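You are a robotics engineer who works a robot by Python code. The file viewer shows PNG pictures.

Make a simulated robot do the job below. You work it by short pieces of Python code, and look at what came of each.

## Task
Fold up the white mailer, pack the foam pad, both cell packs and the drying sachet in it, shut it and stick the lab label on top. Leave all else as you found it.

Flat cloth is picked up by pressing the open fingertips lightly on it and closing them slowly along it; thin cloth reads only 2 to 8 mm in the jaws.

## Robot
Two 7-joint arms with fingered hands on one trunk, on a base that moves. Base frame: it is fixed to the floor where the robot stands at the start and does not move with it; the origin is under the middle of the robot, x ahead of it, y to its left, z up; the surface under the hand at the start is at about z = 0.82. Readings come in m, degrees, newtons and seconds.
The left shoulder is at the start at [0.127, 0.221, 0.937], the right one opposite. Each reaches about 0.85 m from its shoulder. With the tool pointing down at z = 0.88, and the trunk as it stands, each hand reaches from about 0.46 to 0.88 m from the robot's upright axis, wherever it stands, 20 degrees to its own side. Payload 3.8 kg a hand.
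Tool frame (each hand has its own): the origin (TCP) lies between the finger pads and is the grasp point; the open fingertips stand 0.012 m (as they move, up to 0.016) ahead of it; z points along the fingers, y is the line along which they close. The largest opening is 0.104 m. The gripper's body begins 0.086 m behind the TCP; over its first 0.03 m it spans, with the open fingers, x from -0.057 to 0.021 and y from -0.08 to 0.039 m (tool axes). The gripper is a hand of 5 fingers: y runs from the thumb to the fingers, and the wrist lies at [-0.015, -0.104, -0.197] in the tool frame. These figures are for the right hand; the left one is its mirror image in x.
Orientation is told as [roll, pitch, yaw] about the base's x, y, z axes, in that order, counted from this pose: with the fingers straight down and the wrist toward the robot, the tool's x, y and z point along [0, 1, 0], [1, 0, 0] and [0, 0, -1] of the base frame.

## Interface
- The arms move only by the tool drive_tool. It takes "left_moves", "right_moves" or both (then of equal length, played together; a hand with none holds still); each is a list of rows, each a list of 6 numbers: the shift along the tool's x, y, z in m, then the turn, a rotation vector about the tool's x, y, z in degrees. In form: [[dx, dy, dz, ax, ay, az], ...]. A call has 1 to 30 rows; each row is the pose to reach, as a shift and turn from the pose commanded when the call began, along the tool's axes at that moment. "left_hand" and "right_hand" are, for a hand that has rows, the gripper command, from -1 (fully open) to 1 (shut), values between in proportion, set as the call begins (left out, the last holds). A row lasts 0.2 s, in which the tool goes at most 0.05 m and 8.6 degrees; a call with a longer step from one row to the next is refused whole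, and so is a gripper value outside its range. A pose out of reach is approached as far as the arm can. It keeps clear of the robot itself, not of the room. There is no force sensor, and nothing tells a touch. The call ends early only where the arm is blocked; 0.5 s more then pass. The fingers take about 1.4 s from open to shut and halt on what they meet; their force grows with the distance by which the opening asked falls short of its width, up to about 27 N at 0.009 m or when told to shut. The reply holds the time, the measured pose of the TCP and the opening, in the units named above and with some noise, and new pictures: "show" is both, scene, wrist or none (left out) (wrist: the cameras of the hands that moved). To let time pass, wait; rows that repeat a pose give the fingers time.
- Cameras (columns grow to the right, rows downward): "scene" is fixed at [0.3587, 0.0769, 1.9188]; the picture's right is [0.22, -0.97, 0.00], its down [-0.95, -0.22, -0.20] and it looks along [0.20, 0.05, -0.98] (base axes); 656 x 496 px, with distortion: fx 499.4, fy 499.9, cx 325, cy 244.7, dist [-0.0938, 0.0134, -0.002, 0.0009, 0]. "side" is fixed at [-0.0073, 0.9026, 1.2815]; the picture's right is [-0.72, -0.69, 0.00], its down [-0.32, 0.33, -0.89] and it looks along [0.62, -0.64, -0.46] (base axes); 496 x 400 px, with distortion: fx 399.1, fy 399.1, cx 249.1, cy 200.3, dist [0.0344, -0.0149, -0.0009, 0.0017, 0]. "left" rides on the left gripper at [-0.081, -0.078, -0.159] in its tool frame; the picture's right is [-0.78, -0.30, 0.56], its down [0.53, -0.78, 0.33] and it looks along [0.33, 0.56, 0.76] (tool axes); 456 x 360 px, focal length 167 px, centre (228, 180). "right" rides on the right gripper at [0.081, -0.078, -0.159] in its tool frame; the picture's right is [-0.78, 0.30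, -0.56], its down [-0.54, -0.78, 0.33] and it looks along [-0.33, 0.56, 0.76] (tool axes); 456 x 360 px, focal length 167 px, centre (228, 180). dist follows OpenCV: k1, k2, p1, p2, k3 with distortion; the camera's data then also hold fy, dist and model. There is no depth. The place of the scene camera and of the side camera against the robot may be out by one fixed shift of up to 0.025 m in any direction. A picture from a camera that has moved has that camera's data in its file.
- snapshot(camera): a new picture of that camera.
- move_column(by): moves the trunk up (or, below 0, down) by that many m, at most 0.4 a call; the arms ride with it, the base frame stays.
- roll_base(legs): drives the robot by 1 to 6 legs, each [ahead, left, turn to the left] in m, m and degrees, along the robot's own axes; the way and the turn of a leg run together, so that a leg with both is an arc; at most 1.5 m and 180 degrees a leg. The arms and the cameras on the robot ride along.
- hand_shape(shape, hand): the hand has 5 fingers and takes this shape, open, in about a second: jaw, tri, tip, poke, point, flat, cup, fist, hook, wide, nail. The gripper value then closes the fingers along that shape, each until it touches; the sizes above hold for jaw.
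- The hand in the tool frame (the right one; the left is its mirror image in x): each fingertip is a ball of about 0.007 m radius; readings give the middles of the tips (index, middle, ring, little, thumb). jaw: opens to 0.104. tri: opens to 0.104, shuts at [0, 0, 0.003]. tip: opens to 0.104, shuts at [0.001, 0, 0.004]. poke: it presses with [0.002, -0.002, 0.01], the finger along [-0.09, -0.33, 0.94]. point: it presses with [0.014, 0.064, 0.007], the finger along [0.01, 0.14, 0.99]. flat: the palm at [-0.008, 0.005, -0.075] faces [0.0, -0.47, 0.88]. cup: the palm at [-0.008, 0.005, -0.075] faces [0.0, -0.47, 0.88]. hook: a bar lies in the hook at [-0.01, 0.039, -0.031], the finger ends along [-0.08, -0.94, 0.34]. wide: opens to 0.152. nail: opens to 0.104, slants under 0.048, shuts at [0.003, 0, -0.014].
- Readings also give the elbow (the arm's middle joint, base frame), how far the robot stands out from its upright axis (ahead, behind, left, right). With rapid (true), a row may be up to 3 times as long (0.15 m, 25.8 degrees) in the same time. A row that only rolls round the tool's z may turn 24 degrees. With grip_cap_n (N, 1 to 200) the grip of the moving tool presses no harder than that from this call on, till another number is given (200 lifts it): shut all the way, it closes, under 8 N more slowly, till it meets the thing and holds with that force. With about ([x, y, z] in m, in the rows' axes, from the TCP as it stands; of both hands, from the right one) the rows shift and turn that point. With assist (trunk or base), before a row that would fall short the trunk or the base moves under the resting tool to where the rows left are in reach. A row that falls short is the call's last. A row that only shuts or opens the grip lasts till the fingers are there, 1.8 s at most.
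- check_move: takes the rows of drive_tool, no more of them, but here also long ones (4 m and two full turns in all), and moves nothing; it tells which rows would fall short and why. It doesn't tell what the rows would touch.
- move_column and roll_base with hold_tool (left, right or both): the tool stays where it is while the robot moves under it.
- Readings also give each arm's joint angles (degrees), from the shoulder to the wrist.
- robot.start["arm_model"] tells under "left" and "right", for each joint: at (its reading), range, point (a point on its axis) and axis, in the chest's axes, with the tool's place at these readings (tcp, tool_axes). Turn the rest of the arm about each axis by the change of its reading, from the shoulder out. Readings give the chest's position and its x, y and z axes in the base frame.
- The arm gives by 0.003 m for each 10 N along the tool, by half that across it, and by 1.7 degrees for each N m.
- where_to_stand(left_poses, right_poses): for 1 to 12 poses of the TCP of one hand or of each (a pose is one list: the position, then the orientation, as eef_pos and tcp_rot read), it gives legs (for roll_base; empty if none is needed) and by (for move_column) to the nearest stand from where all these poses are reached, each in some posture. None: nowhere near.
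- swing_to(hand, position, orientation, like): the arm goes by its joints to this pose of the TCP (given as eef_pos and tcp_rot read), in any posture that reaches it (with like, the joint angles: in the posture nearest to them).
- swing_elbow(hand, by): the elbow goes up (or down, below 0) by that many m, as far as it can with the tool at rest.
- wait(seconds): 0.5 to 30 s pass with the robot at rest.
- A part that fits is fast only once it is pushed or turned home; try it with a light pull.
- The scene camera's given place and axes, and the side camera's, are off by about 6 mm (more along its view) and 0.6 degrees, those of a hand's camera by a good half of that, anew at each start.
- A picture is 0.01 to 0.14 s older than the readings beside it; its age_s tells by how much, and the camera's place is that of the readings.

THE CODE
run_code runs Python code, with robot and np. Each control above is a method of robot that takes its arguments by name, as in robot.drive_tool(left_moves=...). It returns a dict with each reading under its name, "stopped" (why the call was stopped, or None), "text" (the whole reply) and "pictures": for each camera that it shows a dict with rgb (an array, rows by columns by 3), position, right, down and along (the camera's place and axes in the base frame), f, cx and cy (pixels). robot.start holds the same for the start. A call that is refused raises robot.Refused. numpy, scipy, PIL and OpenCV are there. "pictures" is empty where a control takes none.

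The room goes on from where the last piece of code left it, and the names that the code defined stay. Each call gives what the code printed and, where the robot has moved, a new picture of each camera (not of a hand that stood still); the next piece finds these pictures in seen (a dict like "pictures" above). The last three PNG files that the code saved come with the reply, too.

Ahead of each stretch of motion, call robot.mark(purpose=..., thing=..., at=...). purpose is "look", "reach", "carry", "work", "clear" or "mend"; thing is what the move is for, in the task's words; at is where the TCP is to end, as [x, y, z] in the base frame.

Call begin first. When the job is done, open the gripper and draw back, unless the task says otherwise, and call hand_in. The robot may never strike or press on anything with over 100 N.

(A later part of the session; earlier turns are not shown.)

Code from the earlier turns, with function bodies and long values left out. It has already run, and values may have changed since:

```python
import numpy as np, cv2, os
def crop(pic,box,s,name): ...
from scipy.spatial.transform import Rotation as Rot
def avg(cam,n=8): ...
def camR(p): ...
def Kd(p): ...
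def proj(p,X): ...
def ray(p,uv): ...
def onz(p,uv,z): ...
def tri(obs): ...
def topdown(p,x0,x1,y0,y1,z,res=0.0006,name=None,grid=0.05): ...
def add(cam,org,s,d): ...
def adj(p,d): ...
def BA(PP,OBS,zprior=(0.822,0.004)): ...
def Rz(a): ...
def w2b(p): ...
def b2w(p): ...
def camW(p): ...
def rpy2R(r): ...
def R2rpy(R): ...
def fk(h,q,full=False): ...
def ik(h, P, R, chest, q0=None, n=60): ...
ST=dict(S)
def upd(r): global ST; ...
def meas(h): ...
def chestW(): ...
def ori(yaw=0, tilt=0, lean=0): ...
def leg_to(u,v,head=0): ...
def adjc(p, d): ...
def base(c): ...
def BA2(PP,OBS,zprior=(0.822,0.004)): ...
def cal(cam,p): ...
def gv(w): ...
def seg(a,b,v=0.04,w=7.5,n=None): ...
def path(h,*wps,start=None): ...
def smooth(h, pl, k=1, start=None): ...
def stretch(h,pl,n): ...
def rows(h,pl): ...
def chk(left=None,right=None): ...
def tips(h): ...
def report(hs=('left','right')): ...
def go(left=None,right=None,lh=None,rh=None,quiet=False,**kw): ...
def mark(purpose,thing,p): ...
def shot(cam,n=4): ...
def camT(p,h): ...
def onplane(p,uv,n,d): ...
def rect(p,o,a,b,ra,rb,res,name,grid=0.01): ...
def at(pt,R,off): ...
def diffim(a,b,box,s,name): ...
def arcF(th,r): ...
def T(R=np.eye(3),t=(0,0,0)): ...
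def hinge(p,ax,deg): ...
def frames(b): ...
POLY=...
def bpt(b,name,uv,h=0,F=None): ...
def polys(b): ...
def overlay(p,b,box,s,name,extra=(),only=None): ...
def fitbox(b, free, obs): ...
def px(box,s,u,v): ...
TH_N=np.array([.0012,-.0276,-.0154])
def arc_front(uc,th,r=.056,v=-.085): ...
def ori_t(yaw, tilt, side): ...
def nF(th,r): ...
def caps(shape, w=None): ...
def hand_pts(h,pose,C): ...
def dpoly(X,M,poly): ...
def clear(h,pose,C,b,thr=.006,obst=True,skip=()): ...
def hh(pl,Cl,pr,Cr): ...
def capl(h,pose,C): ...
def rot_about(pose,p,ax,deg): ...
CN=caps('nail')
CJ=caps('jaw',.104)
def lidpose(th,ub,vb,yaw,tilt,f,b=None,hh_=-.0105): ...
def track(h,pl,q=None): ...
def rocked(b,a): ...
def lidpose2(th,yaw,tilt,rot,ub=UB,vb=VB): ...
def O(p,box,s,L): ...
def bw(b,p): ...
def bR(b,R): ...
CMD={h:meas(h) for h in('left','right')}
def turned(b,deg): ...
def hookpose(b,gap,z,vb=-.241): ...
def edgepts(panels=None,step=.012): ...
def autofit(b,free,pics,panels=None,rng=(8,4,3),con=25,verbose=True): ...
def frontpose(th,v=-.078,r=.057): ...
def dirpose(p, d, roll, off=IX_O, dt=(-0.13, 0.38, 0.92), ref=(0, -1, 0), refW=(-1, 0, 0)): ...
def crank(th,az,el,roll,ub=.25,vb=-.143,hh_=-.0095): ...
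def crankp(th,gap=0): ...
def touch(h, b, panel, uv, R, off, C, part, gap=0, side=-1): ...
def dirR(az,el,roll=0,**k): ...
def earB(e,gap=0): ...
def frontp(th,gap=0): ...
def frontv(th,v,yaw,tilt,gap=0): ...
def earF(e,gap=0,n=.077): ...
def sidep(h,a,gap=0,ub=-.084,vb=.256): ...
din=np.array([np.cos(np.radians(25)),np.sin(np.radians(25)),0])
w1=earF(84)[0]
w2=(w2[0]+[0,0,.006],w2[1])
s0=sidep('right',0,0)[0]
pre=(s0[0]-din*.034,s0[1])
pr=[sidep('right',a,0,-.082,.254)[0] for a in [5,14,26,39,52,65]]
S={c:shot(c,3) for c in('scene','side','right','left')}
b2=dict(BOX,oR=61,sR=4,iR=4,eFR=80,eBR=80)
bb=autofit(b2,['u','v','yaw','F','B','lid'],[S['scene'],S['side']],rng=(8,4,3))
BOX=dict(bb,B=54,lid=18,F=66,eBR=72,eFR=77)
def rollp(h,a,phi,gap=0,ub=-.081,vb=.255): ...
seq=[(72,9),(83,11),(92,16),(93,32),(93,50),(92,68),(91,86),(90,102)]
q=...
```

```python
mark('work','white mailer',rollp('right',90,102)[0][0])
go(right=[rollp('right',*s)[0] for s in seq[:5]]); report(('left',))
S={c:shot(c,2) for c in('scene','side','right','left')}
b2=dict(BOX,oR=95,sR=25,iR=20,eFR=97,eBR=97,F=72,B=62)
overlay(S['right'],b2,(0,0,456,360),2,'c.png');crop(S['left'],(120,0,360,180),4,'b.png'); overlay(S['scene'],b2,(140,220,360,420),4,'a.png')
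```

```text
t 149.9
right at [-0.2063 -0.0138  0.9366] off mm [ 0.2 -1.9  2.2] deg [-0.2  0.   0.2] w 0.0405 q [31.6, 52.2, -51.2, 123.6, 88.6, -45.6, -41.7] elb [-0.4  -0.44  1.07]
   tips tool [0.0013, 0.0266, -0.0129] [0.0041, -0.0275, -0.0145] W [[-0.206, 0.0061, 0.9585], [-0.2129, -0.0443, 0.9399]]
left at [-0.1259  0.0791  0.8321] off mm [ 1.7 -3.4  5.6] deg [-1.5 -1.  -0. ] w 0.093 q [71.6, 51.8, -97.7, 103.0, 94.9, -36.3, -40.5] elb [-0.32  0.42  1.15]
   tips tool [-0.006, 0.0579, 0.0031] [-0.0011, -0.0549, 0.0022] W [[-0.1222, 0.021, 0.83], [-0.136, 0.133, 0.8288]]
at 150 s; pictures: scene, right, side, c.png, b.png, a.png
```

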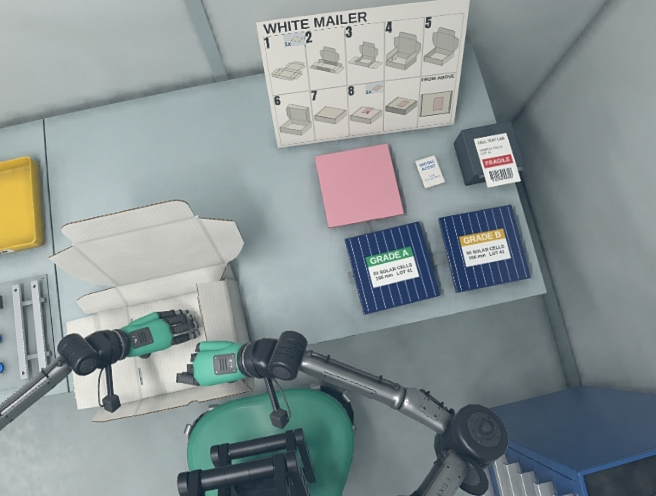

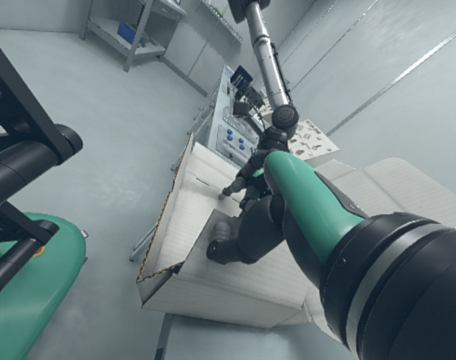

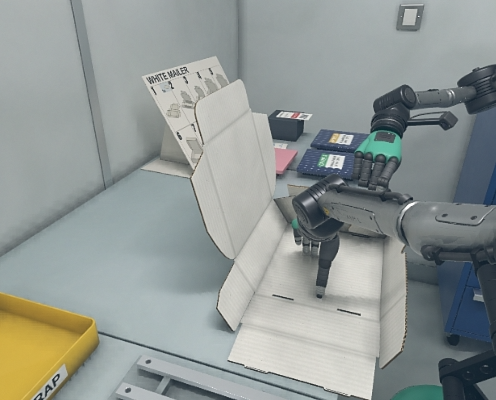

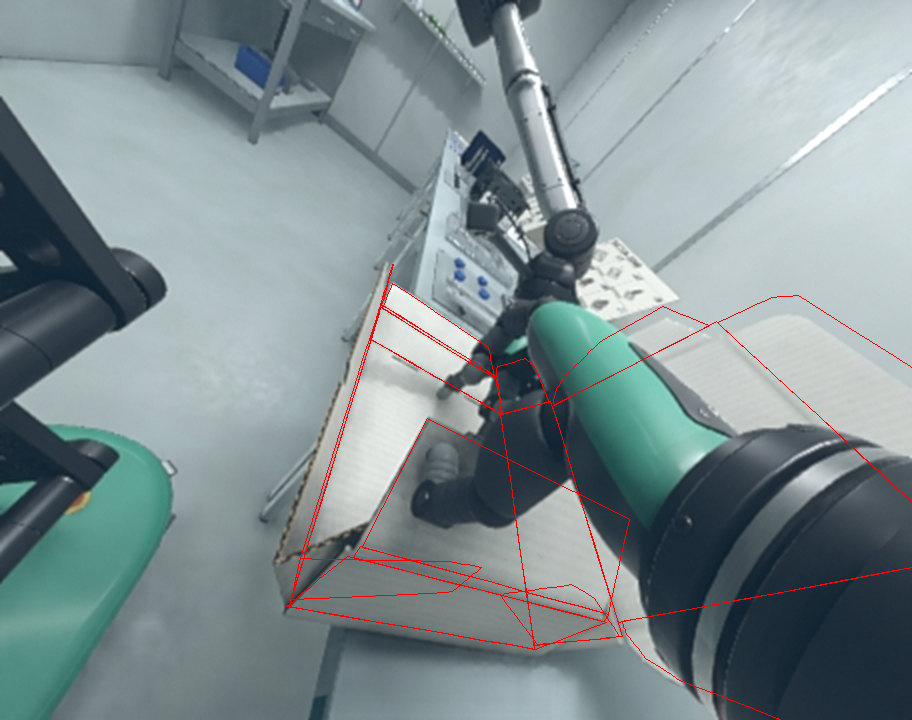

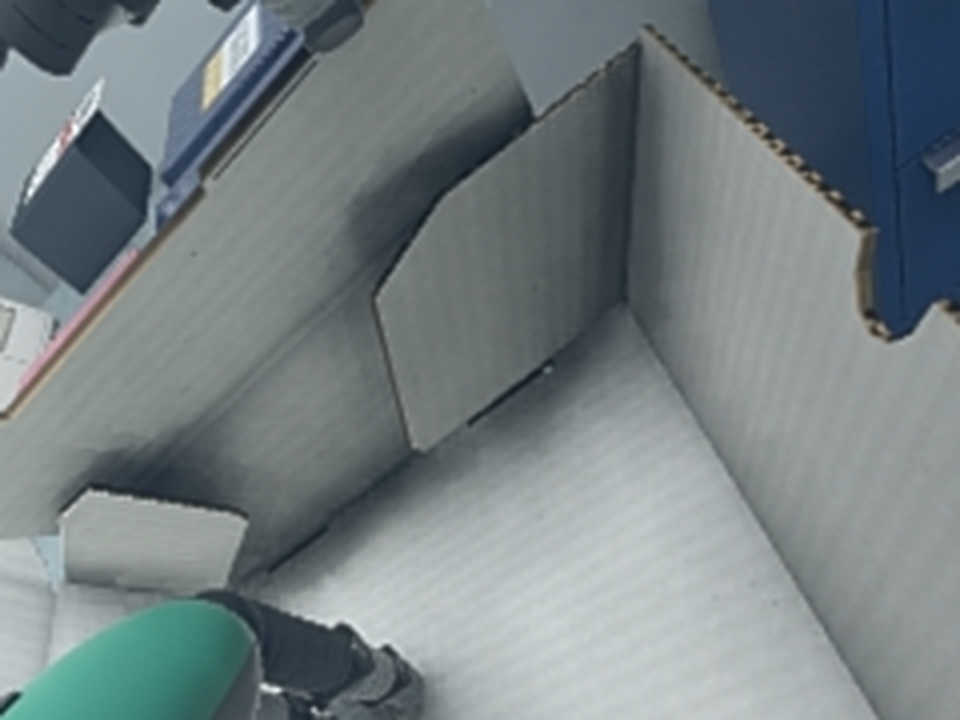

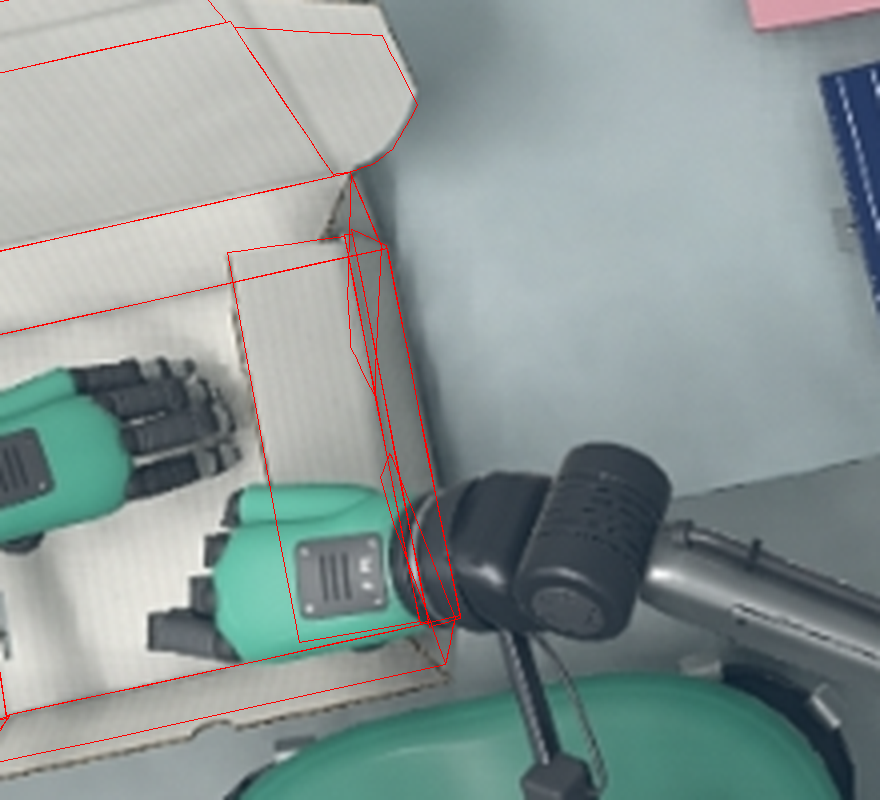

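```python
bb=autofit(dict(b2,F=64,B=58),['u','v','yaw','F','B','lid'],[S['scene'],S['side']],panels=['F','eFL','lid','tuck','dL','dR','iL','eBL'],rng=(10,6,4,3))
b3=dict(bb,oR=110,sR=8,iR=7,eFR=108,eBR=118)
overlay(S['right'],b3,(120,180,340,340),4.4,'c.png');overlay(S['left'],b3,(120,0,360,180),4,'b.png'); overlay(S['scene'],b3,(140,220,360,420),4,'a.png')
```

```text
{'u': -0.1317, 'v': 0.0414, 'yaw': 0.9815, 'F': 65.5126, 'B': 58.3457, 'lid': 17.3474} n [105, 119] med 0.49
at 150 s; pictures: c.png, b.png, a.png
```

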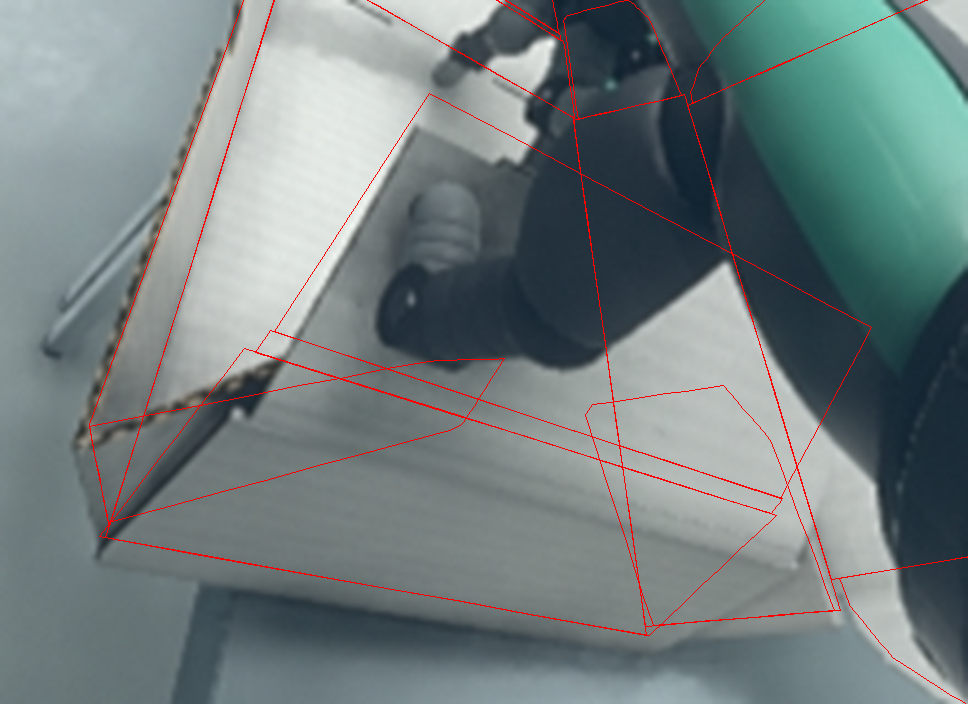

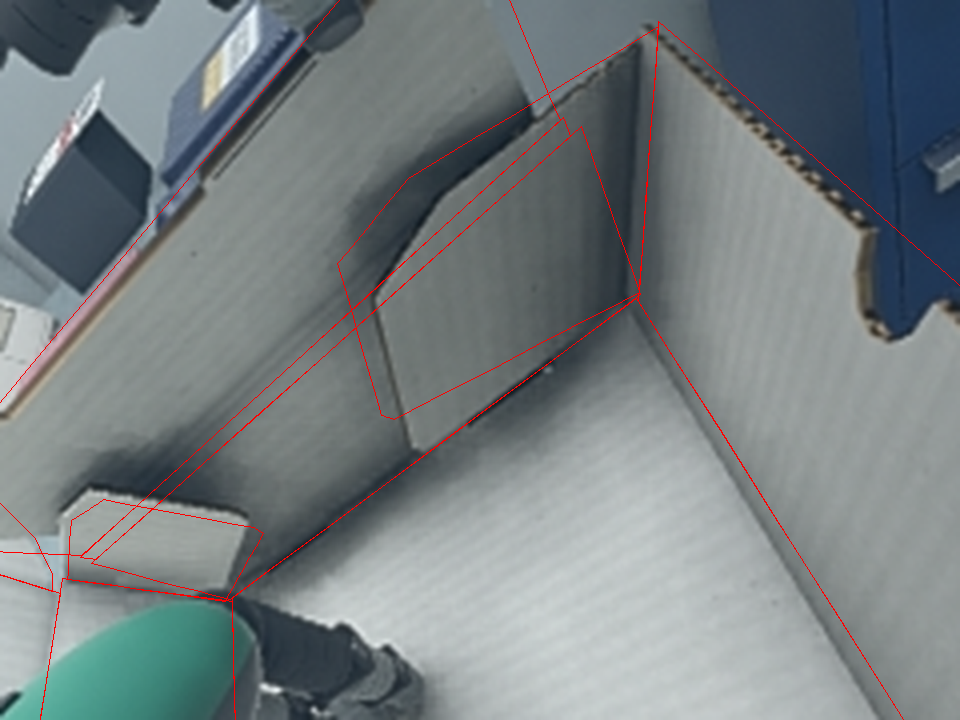

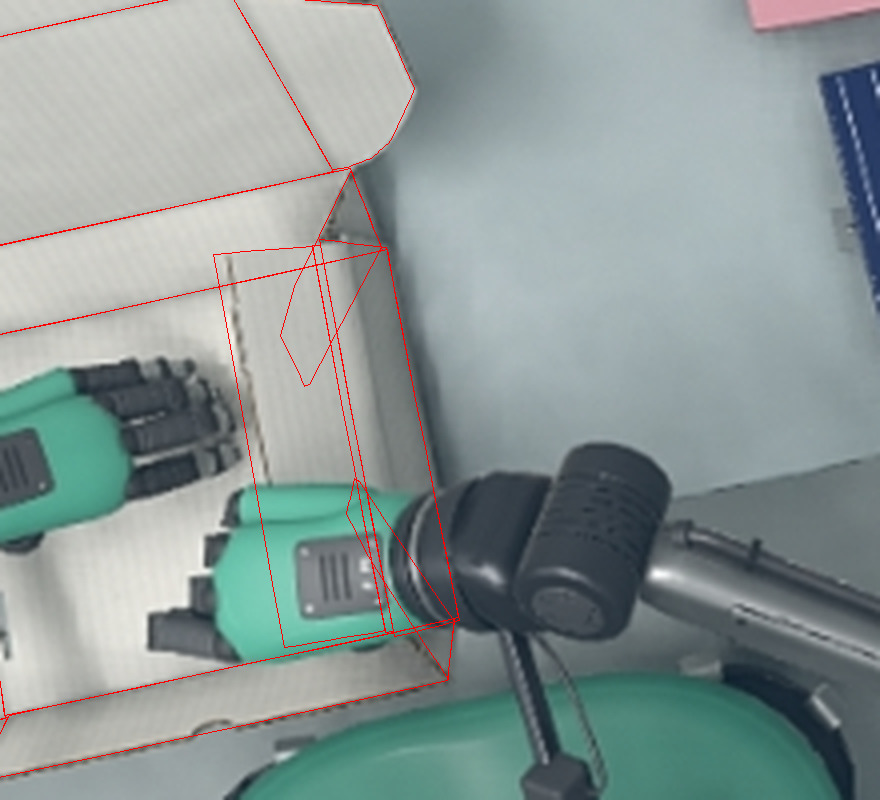

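```python
BOX.update(u=bb['u'],v=bb['v'],yaw=bb['yaw'])
go(right=[rollp('right',*s)[0] for s in [(92,66),(91,82),(90,96)]]); report(('left',))
S={c:shot(c,2) for c in('scene','side','right','left')}
bb=autofit(dict(b2,F=78,B=78),['F','B','lid'],[S['scene'],S['side']],panels=['F','eFL','lid','tuck','dL','dR','iL','eBL'],rng=(25,15,10,6,4,3))
b3=dict(bb,oR=95,sR=45,iR=40,eFR=110,eBR=110)
overlay(S['right'],b3,(100,160,340,340),4,'c.png');overlay(S['left'],b3,(120,0,360,180),4,'b.png'); overlay(S['scene'],b3,(140,220,360,420),4,'a.png')
```

```text
t 153.5
right at [-0.2088  0.0048  0.9013] off mm [ 0.3 -0.6  6.9] deg [-0.  -0.1 -0. ] w 0.0383 q [33.9, 46.1, -56.5, 119.3, 80.7, -49.1, -39.1] elb [-0.39 -0.42  1.05]
   tips tool [0.0013, 0.0266, -0.0129] [0.0026, -0.024, -0.0168] W [[-0.2093, 0.0266, 0.9213], [-0.2125, -0.0229, 0.9105]]
left at [-0.126   0.0791  0.832 ] off mm [ 1.5 -3.4  5.5] deg [-1.3 -1.1 -0. ] w 0.092 q [71.6, 51.7, -97.8, 102.9, 94.8, -36.3, -40.4] elb [-0.32  0.42  1.15]
   tips tool [-0.006, 0.0579, 0.0031] [-0.0011, -0.0549, 0.0022] W [[-0.1223, 0.0209, 0.8298], [-0.1361, 0.133, 0.8288]]
{'F': 65.0129, 'B': 68.6548, 'lid': 33.4226} n [114, 71] med 0.51
at 154 s; pictures: scene, right, side, c.png, b.png, a.png
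```

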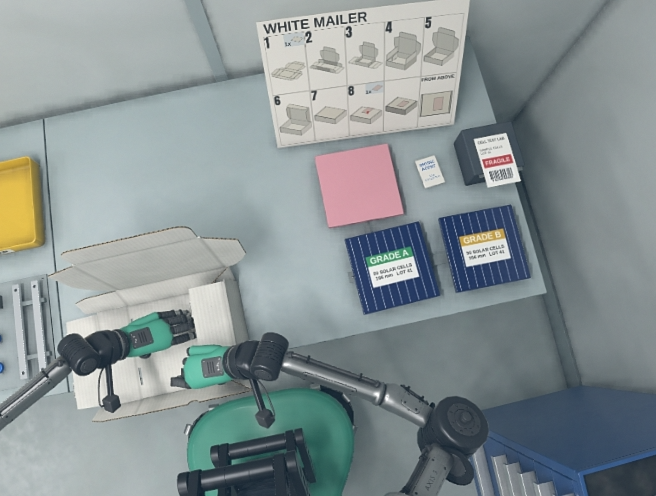

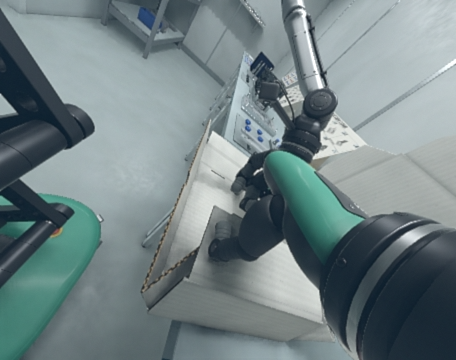

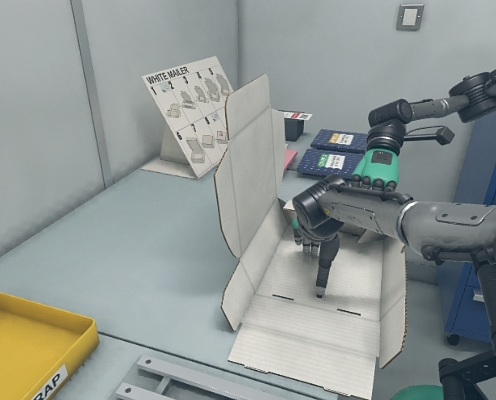

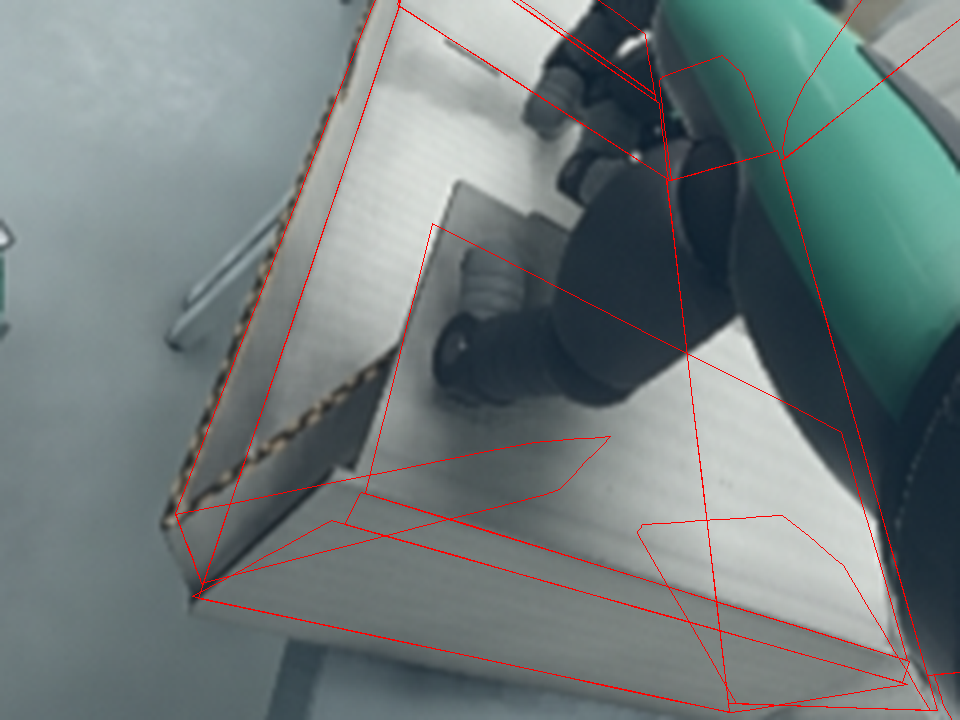

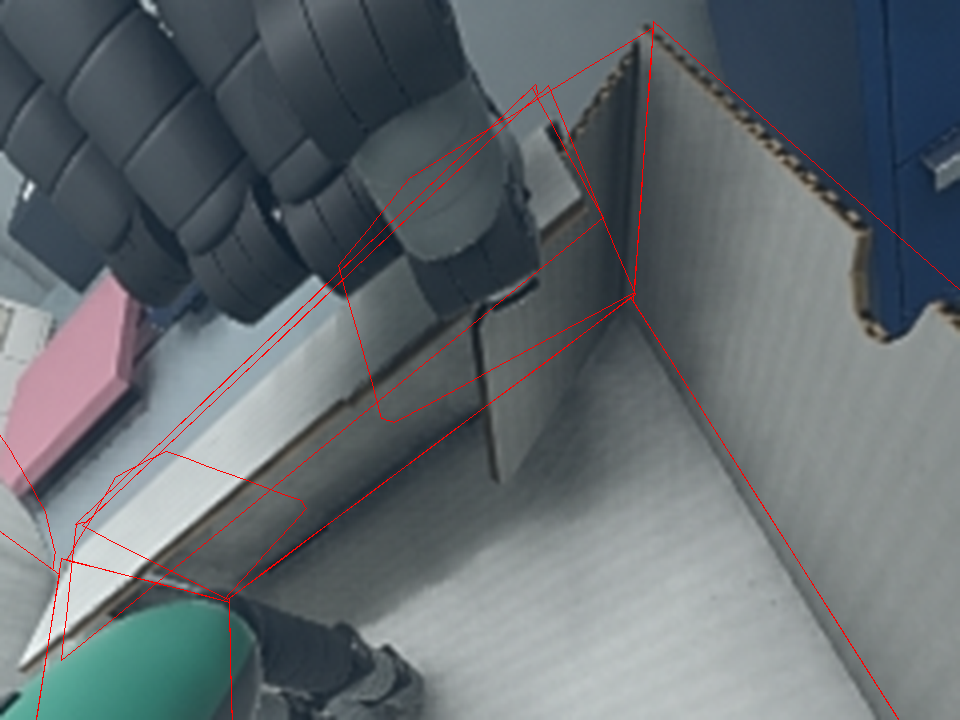

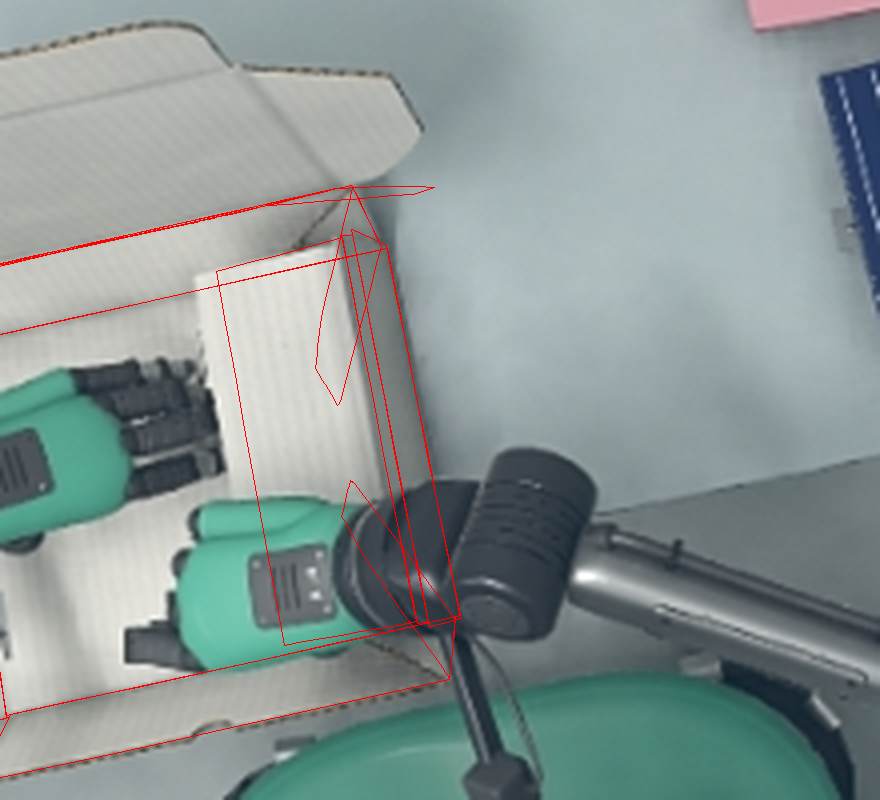

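```python
pr=[rollp('right',*s)[0] for s in [(93,70),(92,45),(80,36),(66,34)]]
pr.append((pr[-1][0]+[0,-.008,.032],pr[-1][1]))
pr=path('right',*[p+(.045,) for p in pr])
mark('mend','white mailer',pr[-1][0]); go(right=pr)
S={c:shot(c,2) for c in('scene','side','right','left')}
bb=autofit(dict(BOX,F=70,B=66,lid=18),['u','v','yaw','F','B','lid'],[S['scene'],S['side']],panels=['F','eFL','lid','tuck','dL','dR','iL','eBL'],rng=(12,8,6,4,3))
b3=dict(bb,oR=53,sR=17,iR=14,eFR=78,eBR=78)
overlay(S['right'],b3,(100,160,340,340),4,'c.png');overlay(S['left'],b3,(120,0,360,180),4,'b.png'); overlay(S['scene'],b3,(140,220,360,420),4,'a.png')
```

```text
t 156.4
right at [-0.1983 -0.0949  0.9783] off mm [ 0.9 -0.5  1.5] deg [ 0.1 -0.   0.2] w 0.0401 q [18.5, 74.5, -36.6, 132.8, 105.1, -30.7, -46.5] elb [-0.47 -0.51  1.15]
   tips tool [0.0013, 0.0266, -0.0129] [0.0008, -0.0283, -0.0154] W [[-0.194, -0.077, 1.0015], [-0.2088, -0.1253, 0.9798]]
{'u': -0.1314, 'v': 0.0417, 'yaw': 1.023, 'F': 64.6336, 'B': 65.3564, 'lid': 16.6474} n [105, 117] med 0.5
at 157 s; pictures: scene, right, left, side, c.png, b.png, a.png
```

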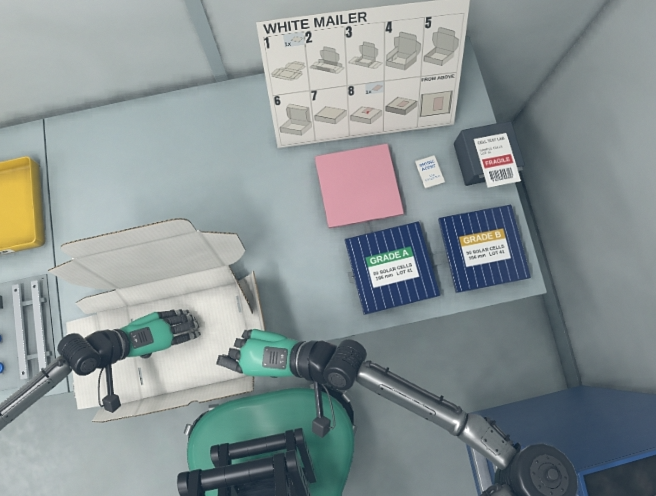

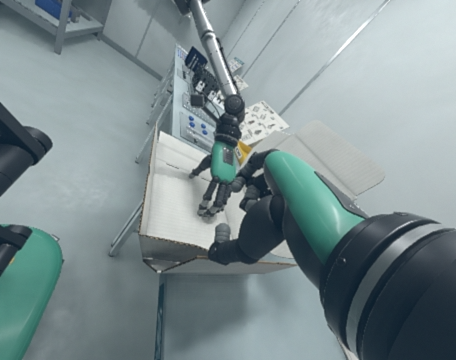

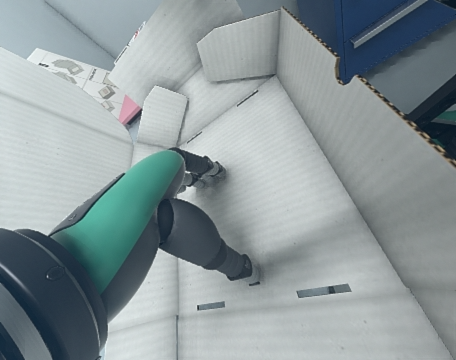

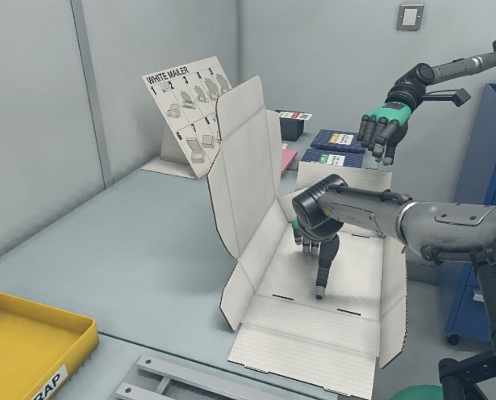

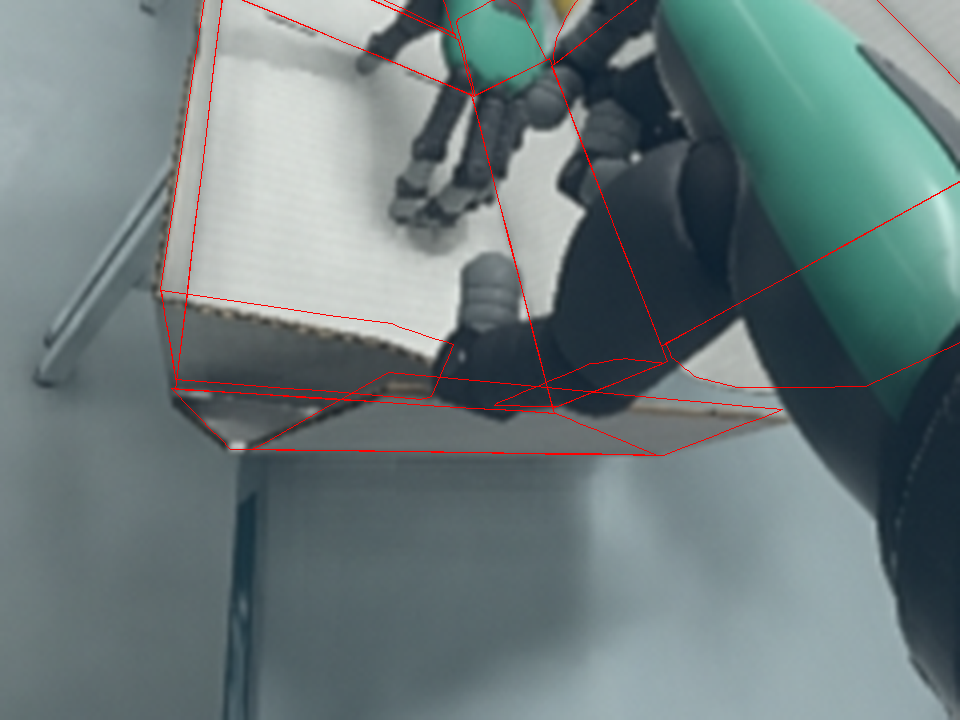

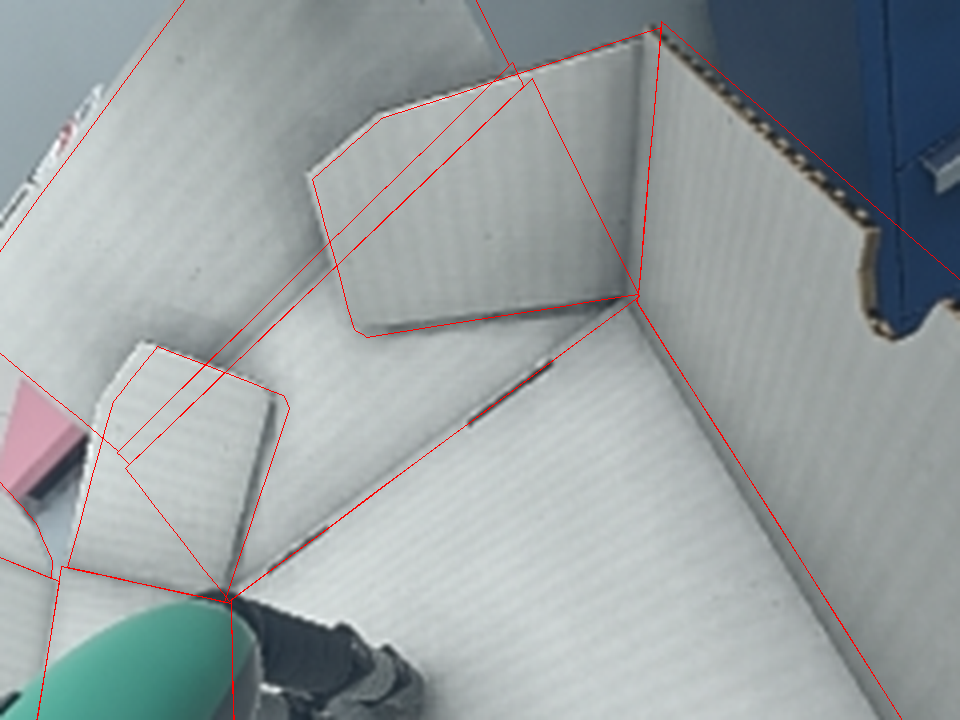

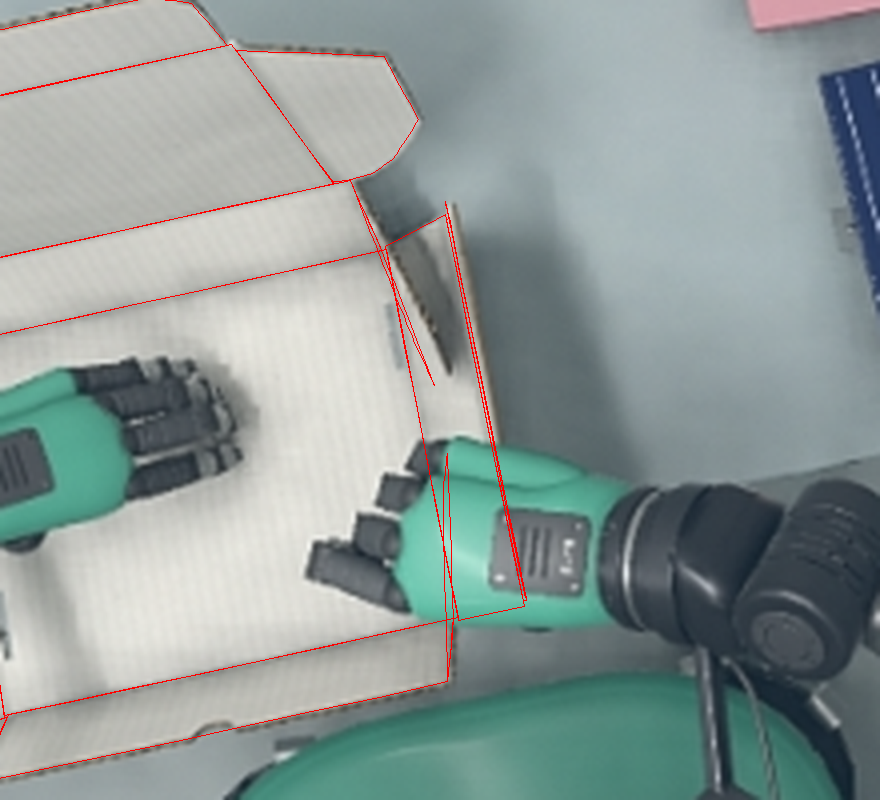

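```python
BOX=dict(bb,oR=53,sR=15,iR=13,eFR=77,eBR=75)
def touch2(h,b,panel,uv,R,off,C,gap=0,side=-1,parts=None):
    F=frames(b); n=F[panel][:3,2]*side; h_=.0095
    for _ in range(6):
        p=at(bpt(b,panel,uv,0,F)+n*h_,R,off); X,r,N=hand_pts(h,p,C); m=np.isin(N,parts)
        d=dpoly(X[m]+n*.014,F[panel],POLY[panel])-r[m]; h_-=d.min()-.014-(.001 if side<0 else 0)
    return at(bpt(b,panel,uv,0,F)+n*(h_+gap),R,off)
C4=caps('jaw',.04); FING=['index','middle','ring','little']
IX4L=np.array([-.006,.027,.004]); TH4=np.array([0,-.027,.003])
Rr=bR(BOX,ori(45,-.5)); Rh=(bw(BOX,(.002,-.045,0))*[1,1,0]+[0,0,.8345],Rr)
print(clear('right',Rh,CJ,BOX,.03,skip=('base',),obst=False))
def earBL(e,gap=0):
    b=dict(BOX,B=np.interp(e,[0,20,60,125],[BOX['B'],77,74,66]),eBL=e)
    R=dirR(-np.interp(e,[0,125],[92,100]),np.interp(e,[0,125],[58,62]),dt=(.07,.2,.97))
    return touch2('left',b,'eBL',(.1015+.042,.192),R,IX4L,C4,gap,parts=FING),b
def earFL(e,gap=0):
    b=dict(BOX,F=np.interp(e,[0,20,60,125],[BOX['F'],73,71,65]),eFL=e,eBL=66)
    return touch2('left',b,'eFL',(-.1015-.046,.1225+.076),bR(BOX,ori(-(35+.52*e),20)),TH4,C4,gap,parts=['thumb']),b
for fn in(earBL,earFL):
    q=ST['left_joint angles']
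    for e,g in[(0,.01),(0,0),(25,0),(50,0),(75,0),(100,0),(128,0)]:
        p,b=fn(e,g); q,er,m,elb=ik('left',p[0],p[1],chestW(),q)
        print(e,p[0].round(3),round(er,4),round(m),clear('left',p,C4,b,.012),hh(p,C4,Rh,CJ))
```

```text
{'little/B': 28}
0 [-0.023  0.246  0.856] 0.0 62 {'index/eBL': 11, 'ring/table': 8, 'little/table': 9} (190, 'thumb', 'index')
0 [-0.032  0.246  0.86 ] 0.0 58 {'ring/eBL': 9, 'middle/eBL': 5, 'index/eBL': 1, 'ring/table': 12} (189, 'thumb', 'index')
25 [-0.069  0.243  0.872] 0.0 48 {'middle/eBL': 9, 'index/eBL': 1} (180, 'index', 'index')
50 [-0.093  0.228  0.88 ] 0.0 41 {'index/eBL': 1} (161, 'index', 'index')
75 [-0.106  0.203  0.887] 0.0 36 {'index/eBL': 1} (135, 'index', 'index')
100 [-0.108  0.173  0.892] 0.0 33 {'index/eBL': 1} (105, 'index', 'index')
128 [-0.097  0.144  0.892] 0.0 34 {'middle/eBL': 8, 'index/eBL': 1} (78, 'index', 'index')
0 [-0.255  0.224  0.866] 0.0 5 {'thumb/eFL': 11} (190, 'index', 'palm')
0 [-0.246  0.224  0.87 ] 0.0 6 {'thumb/eFL': 1} (185, 'index', 'palm')
25 [-0.213  0.218  0.884] 0.0 6 {'thumb/eFL': 1} (163, 'index', 'index')
50 [-0.19   0.2    0.893] 0.0445 0 {'thumb/eFL': 1} (135, 'middle', 'index')
75 [-0.178  0.171  0.901] 0.0788 0 {'thumb/eFL': 1} (104, 'middle', 'palm')
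100 [-0.18   0.137  0.906] 0.1088 0 {'thumb/eFL': 1} (72, 'ring', 'palm')
128 [-0.198  0.101  0.904] 0.1376 0 {'thumb/eFL': 1} (47, 'little', 'palm')
at 157 s; pictures: none, as the robot has not moved
```

```python
e0=earBL(0,.011)[0]
Lm=(np.array([-.085,.255,.945]),Rot.from_rotvec(Rot.from_matrix(e0[1]@CMD['left'][1].T).as_rotvec()*.8).as_matrix()@CMD['left'][1])
pl1=smooth('left',path('left',(CMD['left'][0]+[0,.004,.045],CMD['left'][1]),(np.array([-.125,.16,.915]),Rot.from_rotvec(Rot.from_matrix(e0[1]@CMD['left'][1].T).as_rotvec()*.35).as_matrix()@CMD['left'][1]),Lm),1)
pl2=smooth('left',path('left',(e0[0]+[.003,.022,.055],e0[1]),e0,start=pl1[-1]),1,start=pl1[-1])
Ra=(Rh[0]+[0,0,.085],Rr)
pr1=stretch('right',smooth('right',path('right',(CMD['right'][0]+[.02,.045,.0],CMD['right'][1]),Ra),1),len(pl1))
pr2=path('right',(Rh[0]+[0,0,.004],Rr,.03),(Rh[0]+[0,0,-.006],Rr,.005),start=Ra)
for i,(a,b_) in enumerate(zip(pl1,pr1)): print(i,a[0].round(3),clear('left',a,CJ if i<3 else C4,BOX,.012),b_[0].round(3),clear('right',b_,CN,BOX,.012),hh(a,CJ,b_,CN))
print(clear('right',Ra,CJ,BOX,.02))
for a in pl2: print(a[0].round(3),clear('left',a,C4,BOX,.012))
EB=[earBL(e)[0] for e in [3,18,34,50,66,82,98,114,128]]
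chk(pl1+pl2+EB,pr1+pr2)
f0=earFL(0,.008)[0]
tr=[earBL(95)[0],(earBL(66,.006)[0][0]+[0,.01,.03],earBL(66)[0][1]),(f0[0]+[.02,.015,.06],f0[1]),f0]
EF=[earFL(e)[0] for e in [3,18,34,50,66,82,98,114,128]]
chk([pl1[3],pl1[-1],e0,EB[4],EB[-1]]+tr+EF)
```

```text
0 [-0.128  0.085  0.849] {} [-0.193 -0.081  0.977] {} (133, 'palm', 'index')
1 [-0.127  0.091  0.869] {} [-0.188 -0.069  0.976] {} (116, 'palm', 'index')
2 [-0.127  0.105  0.882] {} [-0.182 -0.057  0.975] {} (112, 'palm', 'index')
3 [-0.126  0.123  0.893] {} [-0.176 -0.048  0.971] {} (115, 'index', 'index')
4 [-0.126  0.142  0.904] {} [-0.17  -0.041  0.966] {} (117, 'index', 'index')
5 [-0.123  0.159  0.914] {} [-0.164 -0.036  0.96 ] {} (124, 'index', 'index')
6 [-0.118  0.176  0.92 ] {} [-0.158 -0.03   0.953] {} (133, 'index', 'index')
7 [-0.112  0.192  0.925] {} [-0.152 -0.025  0.946] {} (143, 'index', 'index')
8 [-0.105  0.208  0.93 ] {} [-0.146 -0.019  0.94 ] {} (152, 'index', 'index')
9 [-0.098  0.223  0.935] {} [-0.14  -0.014  0.933] {} (161, 'index', 'index')
10 [-0.092  0.239  0.94 ] {} [-0.134 -0.009  0.926] {} (172, 'index', 'index')
11 [-0.085  0.255  0.945] {} [-0.129 -0.003  0.92 ] {} (184, 'index', 'index')
{}
[-0.063  0.259  0.933] {}
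[-0.041  0.264  0.922] {}
[-0.025  0.264  0.906] {}
[-0.021  0.257  0.883] {'middle/eBL': 7, 'index/eBL': 5}
[-0.022  0.246  0.855] {'ring/table': 7, 'little/table': 9}
left every row is in reach
left fingertips at the last pose, as now bent (base frame): [[0.346, 0.482, 0.879], [0.341, 0.496, 0.87], [0.336, 0.509, 0.863], [0.328, 0.532, 0.871], [0.235, 0.454, 0.906]]
right every row is in reach
right fingertips at the last pose, as now bent (base frame): [[0.33, 0.352, 0.842], [0.331, 0.32, 0.877], [0.345, 0.312, 0.885], [0.355, 0.307, 0.892], [0.313, 0.3, 0.845]]
left every row is in reach
left fingertips at the last pose, as now bent (base frame): [[0.225, 0.336, 0.92], [0.241, 0.34, 0.921], [0.257, 0.343, 0.923], [0.27, 0.357, 0.941], [0.203, 0.446, 0.882]]
at 157 s; pictures: scene, side
```

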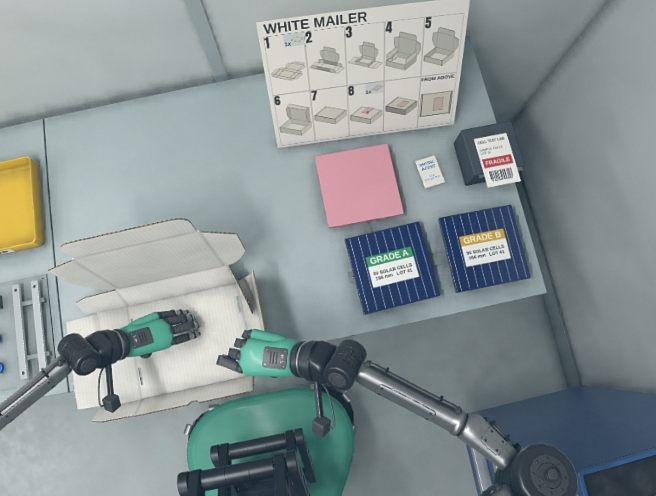

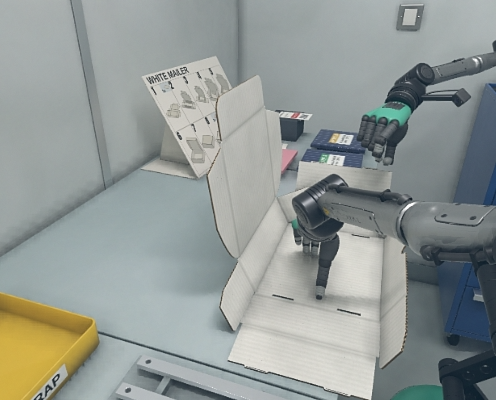

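```python
pl2=smooth('left',path('left',(e0[0]+[.014,.018,.05],e0[1]),e0,start=pl1[-1]),1,start=pl1[-1])
print([clear('left',a,C4,BOX,.012) for a in pl2])
mark('reach','white mailer',Rh[0])
go(pl1,pr1,lh=gv(.04),quiet=True)
upd(robot.hand_shape(shape='jaw',hand='right')); report()
go(pl2,pr2,rh=-1)
S={c:shot(c,2) for c in('scene','side','right','left')}
bb=autofit(BOX,['u','v','yaw','F','B','lid'],[S['scene'],S['side']],panels=['F','eFL','lid','tuck','dL','dR','iL','eBL'],rng=(8,6,4,3))
overlay(S['left'],bb,(0,0,456,360),2,'b.png')
```

```text
[{}, {}, {}, {'index/eBL': 10}, {'ring/table': 7, 'little/table': 9}]
left at [-0.084   0.2543  0.9444] off mm [ 1.  -0.7 -0.6] deg [-0.  -0.2 -0.1] w 0.0374 q [75.4, 78.8, -89.6, 101.6, 117.7, -41.4, -5.1] elb [-0.43  0.5   1.21]
   tips tool [-0.0069, 0.0257, 0.0039] [0.0001, -0.0282, 0.0034] W [[-0.0629, 0.2378, 0.9426], [-0.1111, 0.2628, 0.9436]]
right at [-0.1263 -0.0032  0.9202] off mm [2.3 0.  0.7] deg [-0.   0.1  0.1] w 0.0929 q [42.3, 33.5, -57.0, 117.6, 40.3, -72.0, 19.9] elb [-0.34 -0.37  1.04]
   tips tool [0.0052, 0.0558, 0.003] [0.0013, -0.0581, 0.0022] W [[-0.0914, 0.0406, 0.9166], [-0.1675, -0.0442, 0.9186]]
t 162.3
left at [-0.0202  0.2449  0.856 ] off mm [ 2.2 -1.5  0.6] deg [-0.  -0.3  0.1] w 0.0373 q [70.5, 62.8, -94.9, 81.3, 123.8, -31.7, 0.6] elb [-0.36  0.46  1.17]
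   tips tool [-0.0069, 0.0257, 0.0039] [0.0001, -0.0282, 0.0034] W [[0.0042, 0.2342, 0.8525], [-0.0485, 0.2461, 0.8582]]
right at [-0.1266 -0.0022  0.8316] off mm [2.  1.  3.1] deg [ 0.7 -0.8  0.1] w 0.0941 q [34.9, 33.0, -61.1, 109.3, 32.6, -59.0, 17.4] elb [-0.37 -0.37  1.02]
   tips tool [0.0059, 0.0592, 0.0037] [-0.0004, -0.0609, 0.0016] W [[-0.0897, 0.0446, 0.8285], [-0.1685, -0.0463, 0.8294]]
{'u': -0.1319, 'v': 0.0418, 'yaw': 0.951, 'F': 65.2182, 'B': 65.1121, 'lid': 16.7874} n [109, 95] med 0.5
at 163 s; pictures: scene, right, left, side, b.png
```

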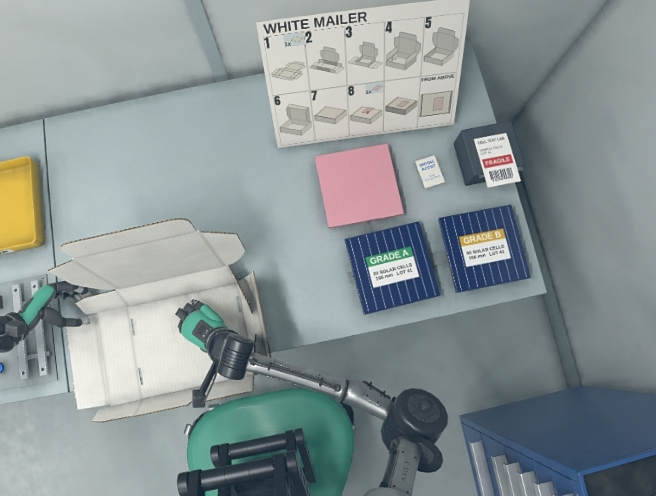

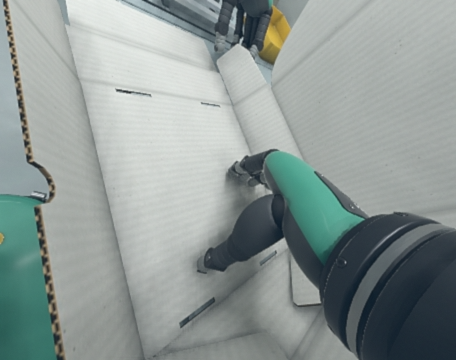

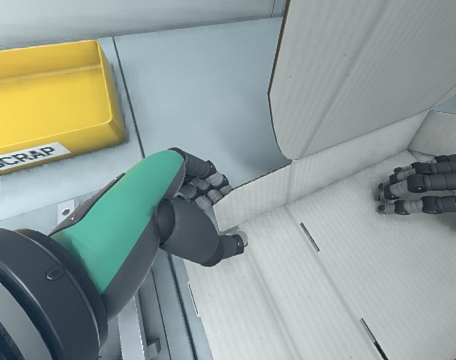

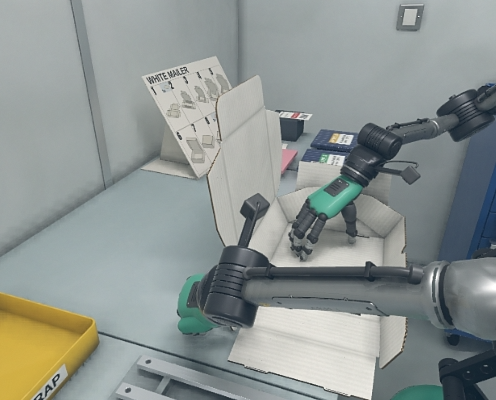

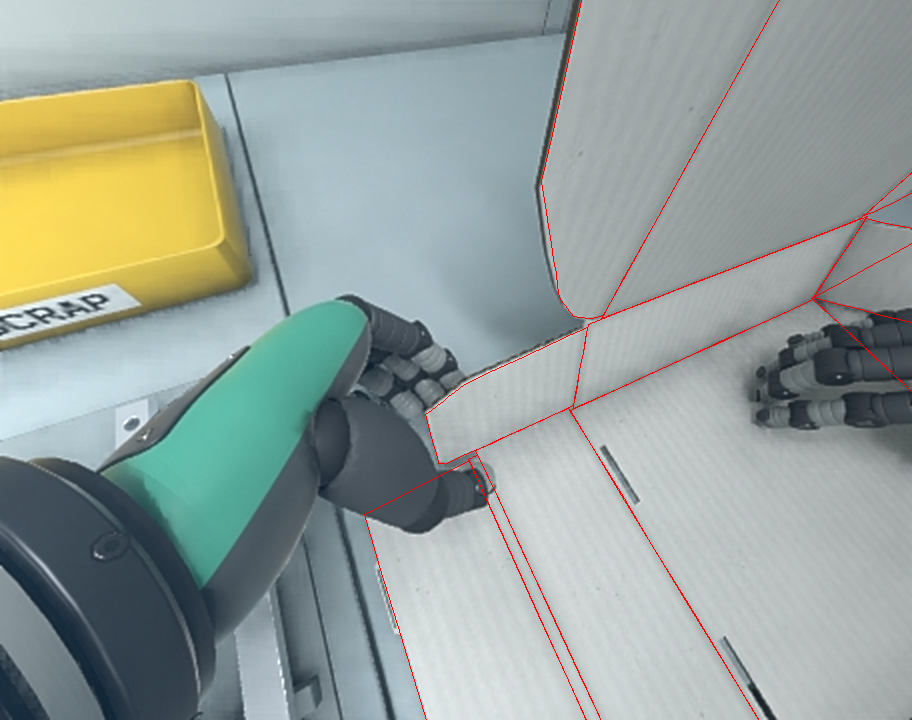

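```python
BOX=bb
EB=[earBL(e)[0] for e in [3,18,35,52,69,86,103,119,131]]
mark('work','white mailer',EB[-1][0])
go(EB,[(CMD['right'][0]+[0,0,-.002],CMD['right'][1])])
S={c:shot(c,2) for c in('scene','side','right','left')}
bb=autofit(dict(BOX,eBL=128),['u','v','yaw','F','B','lid'],[S['scene'],S['side']],panels=['F','eFL','lid','tuck','dL','dR','iL'],rng=(12,8,6,4,3))
overlay(S['right'],bb,(100,0,340,180),4,'b.png')
```

```text
t 165.8
left at [-0.0953  0.1403  0.8926] off mm [ 0.8 -0.4  1. ] deg [-0.  -0.6  0.3] w 0.038 q [83.0, 66.4, -105.0, 110.3, 83.2, -31.3, 50.0] elb [-0.37  0.47  1.2 ]
   tips tool [-0.0056, 0.0268, 0.0039] [0.0001, -0.0282, 0.0034] W [[-0.0703, 0.1303, 0.8861], [-0.1234, 0.1421, 0.8963]]
right at [-0.1272 -0.0024  0.8311] off mm [1.3 0.8 4.6] deg [ 0.9 -1.2 -0.1] w 0.0943 q [35.0, 33.3, -60.9, 110.1, 32.3, -59.2, 17.7] elb [-0.36 -0.37  1.02]
   tips tool [0.0059, 0.0592, 0.0037] [-0.0004, -0.0609, 0.0016] W [[-0.0902, 0.0442, 0.8284], [-0.1693, -0.0464, 0.8284]]
{'u': -0.1316, 'v': 0.0417, 'yaw': 1.0449, 'F': 64.6368, 'B': 66.2049, 'lid': 15.3662} n [88, 109] med 0.61
at 166 s; pictures: scene, left, side, b.png
```

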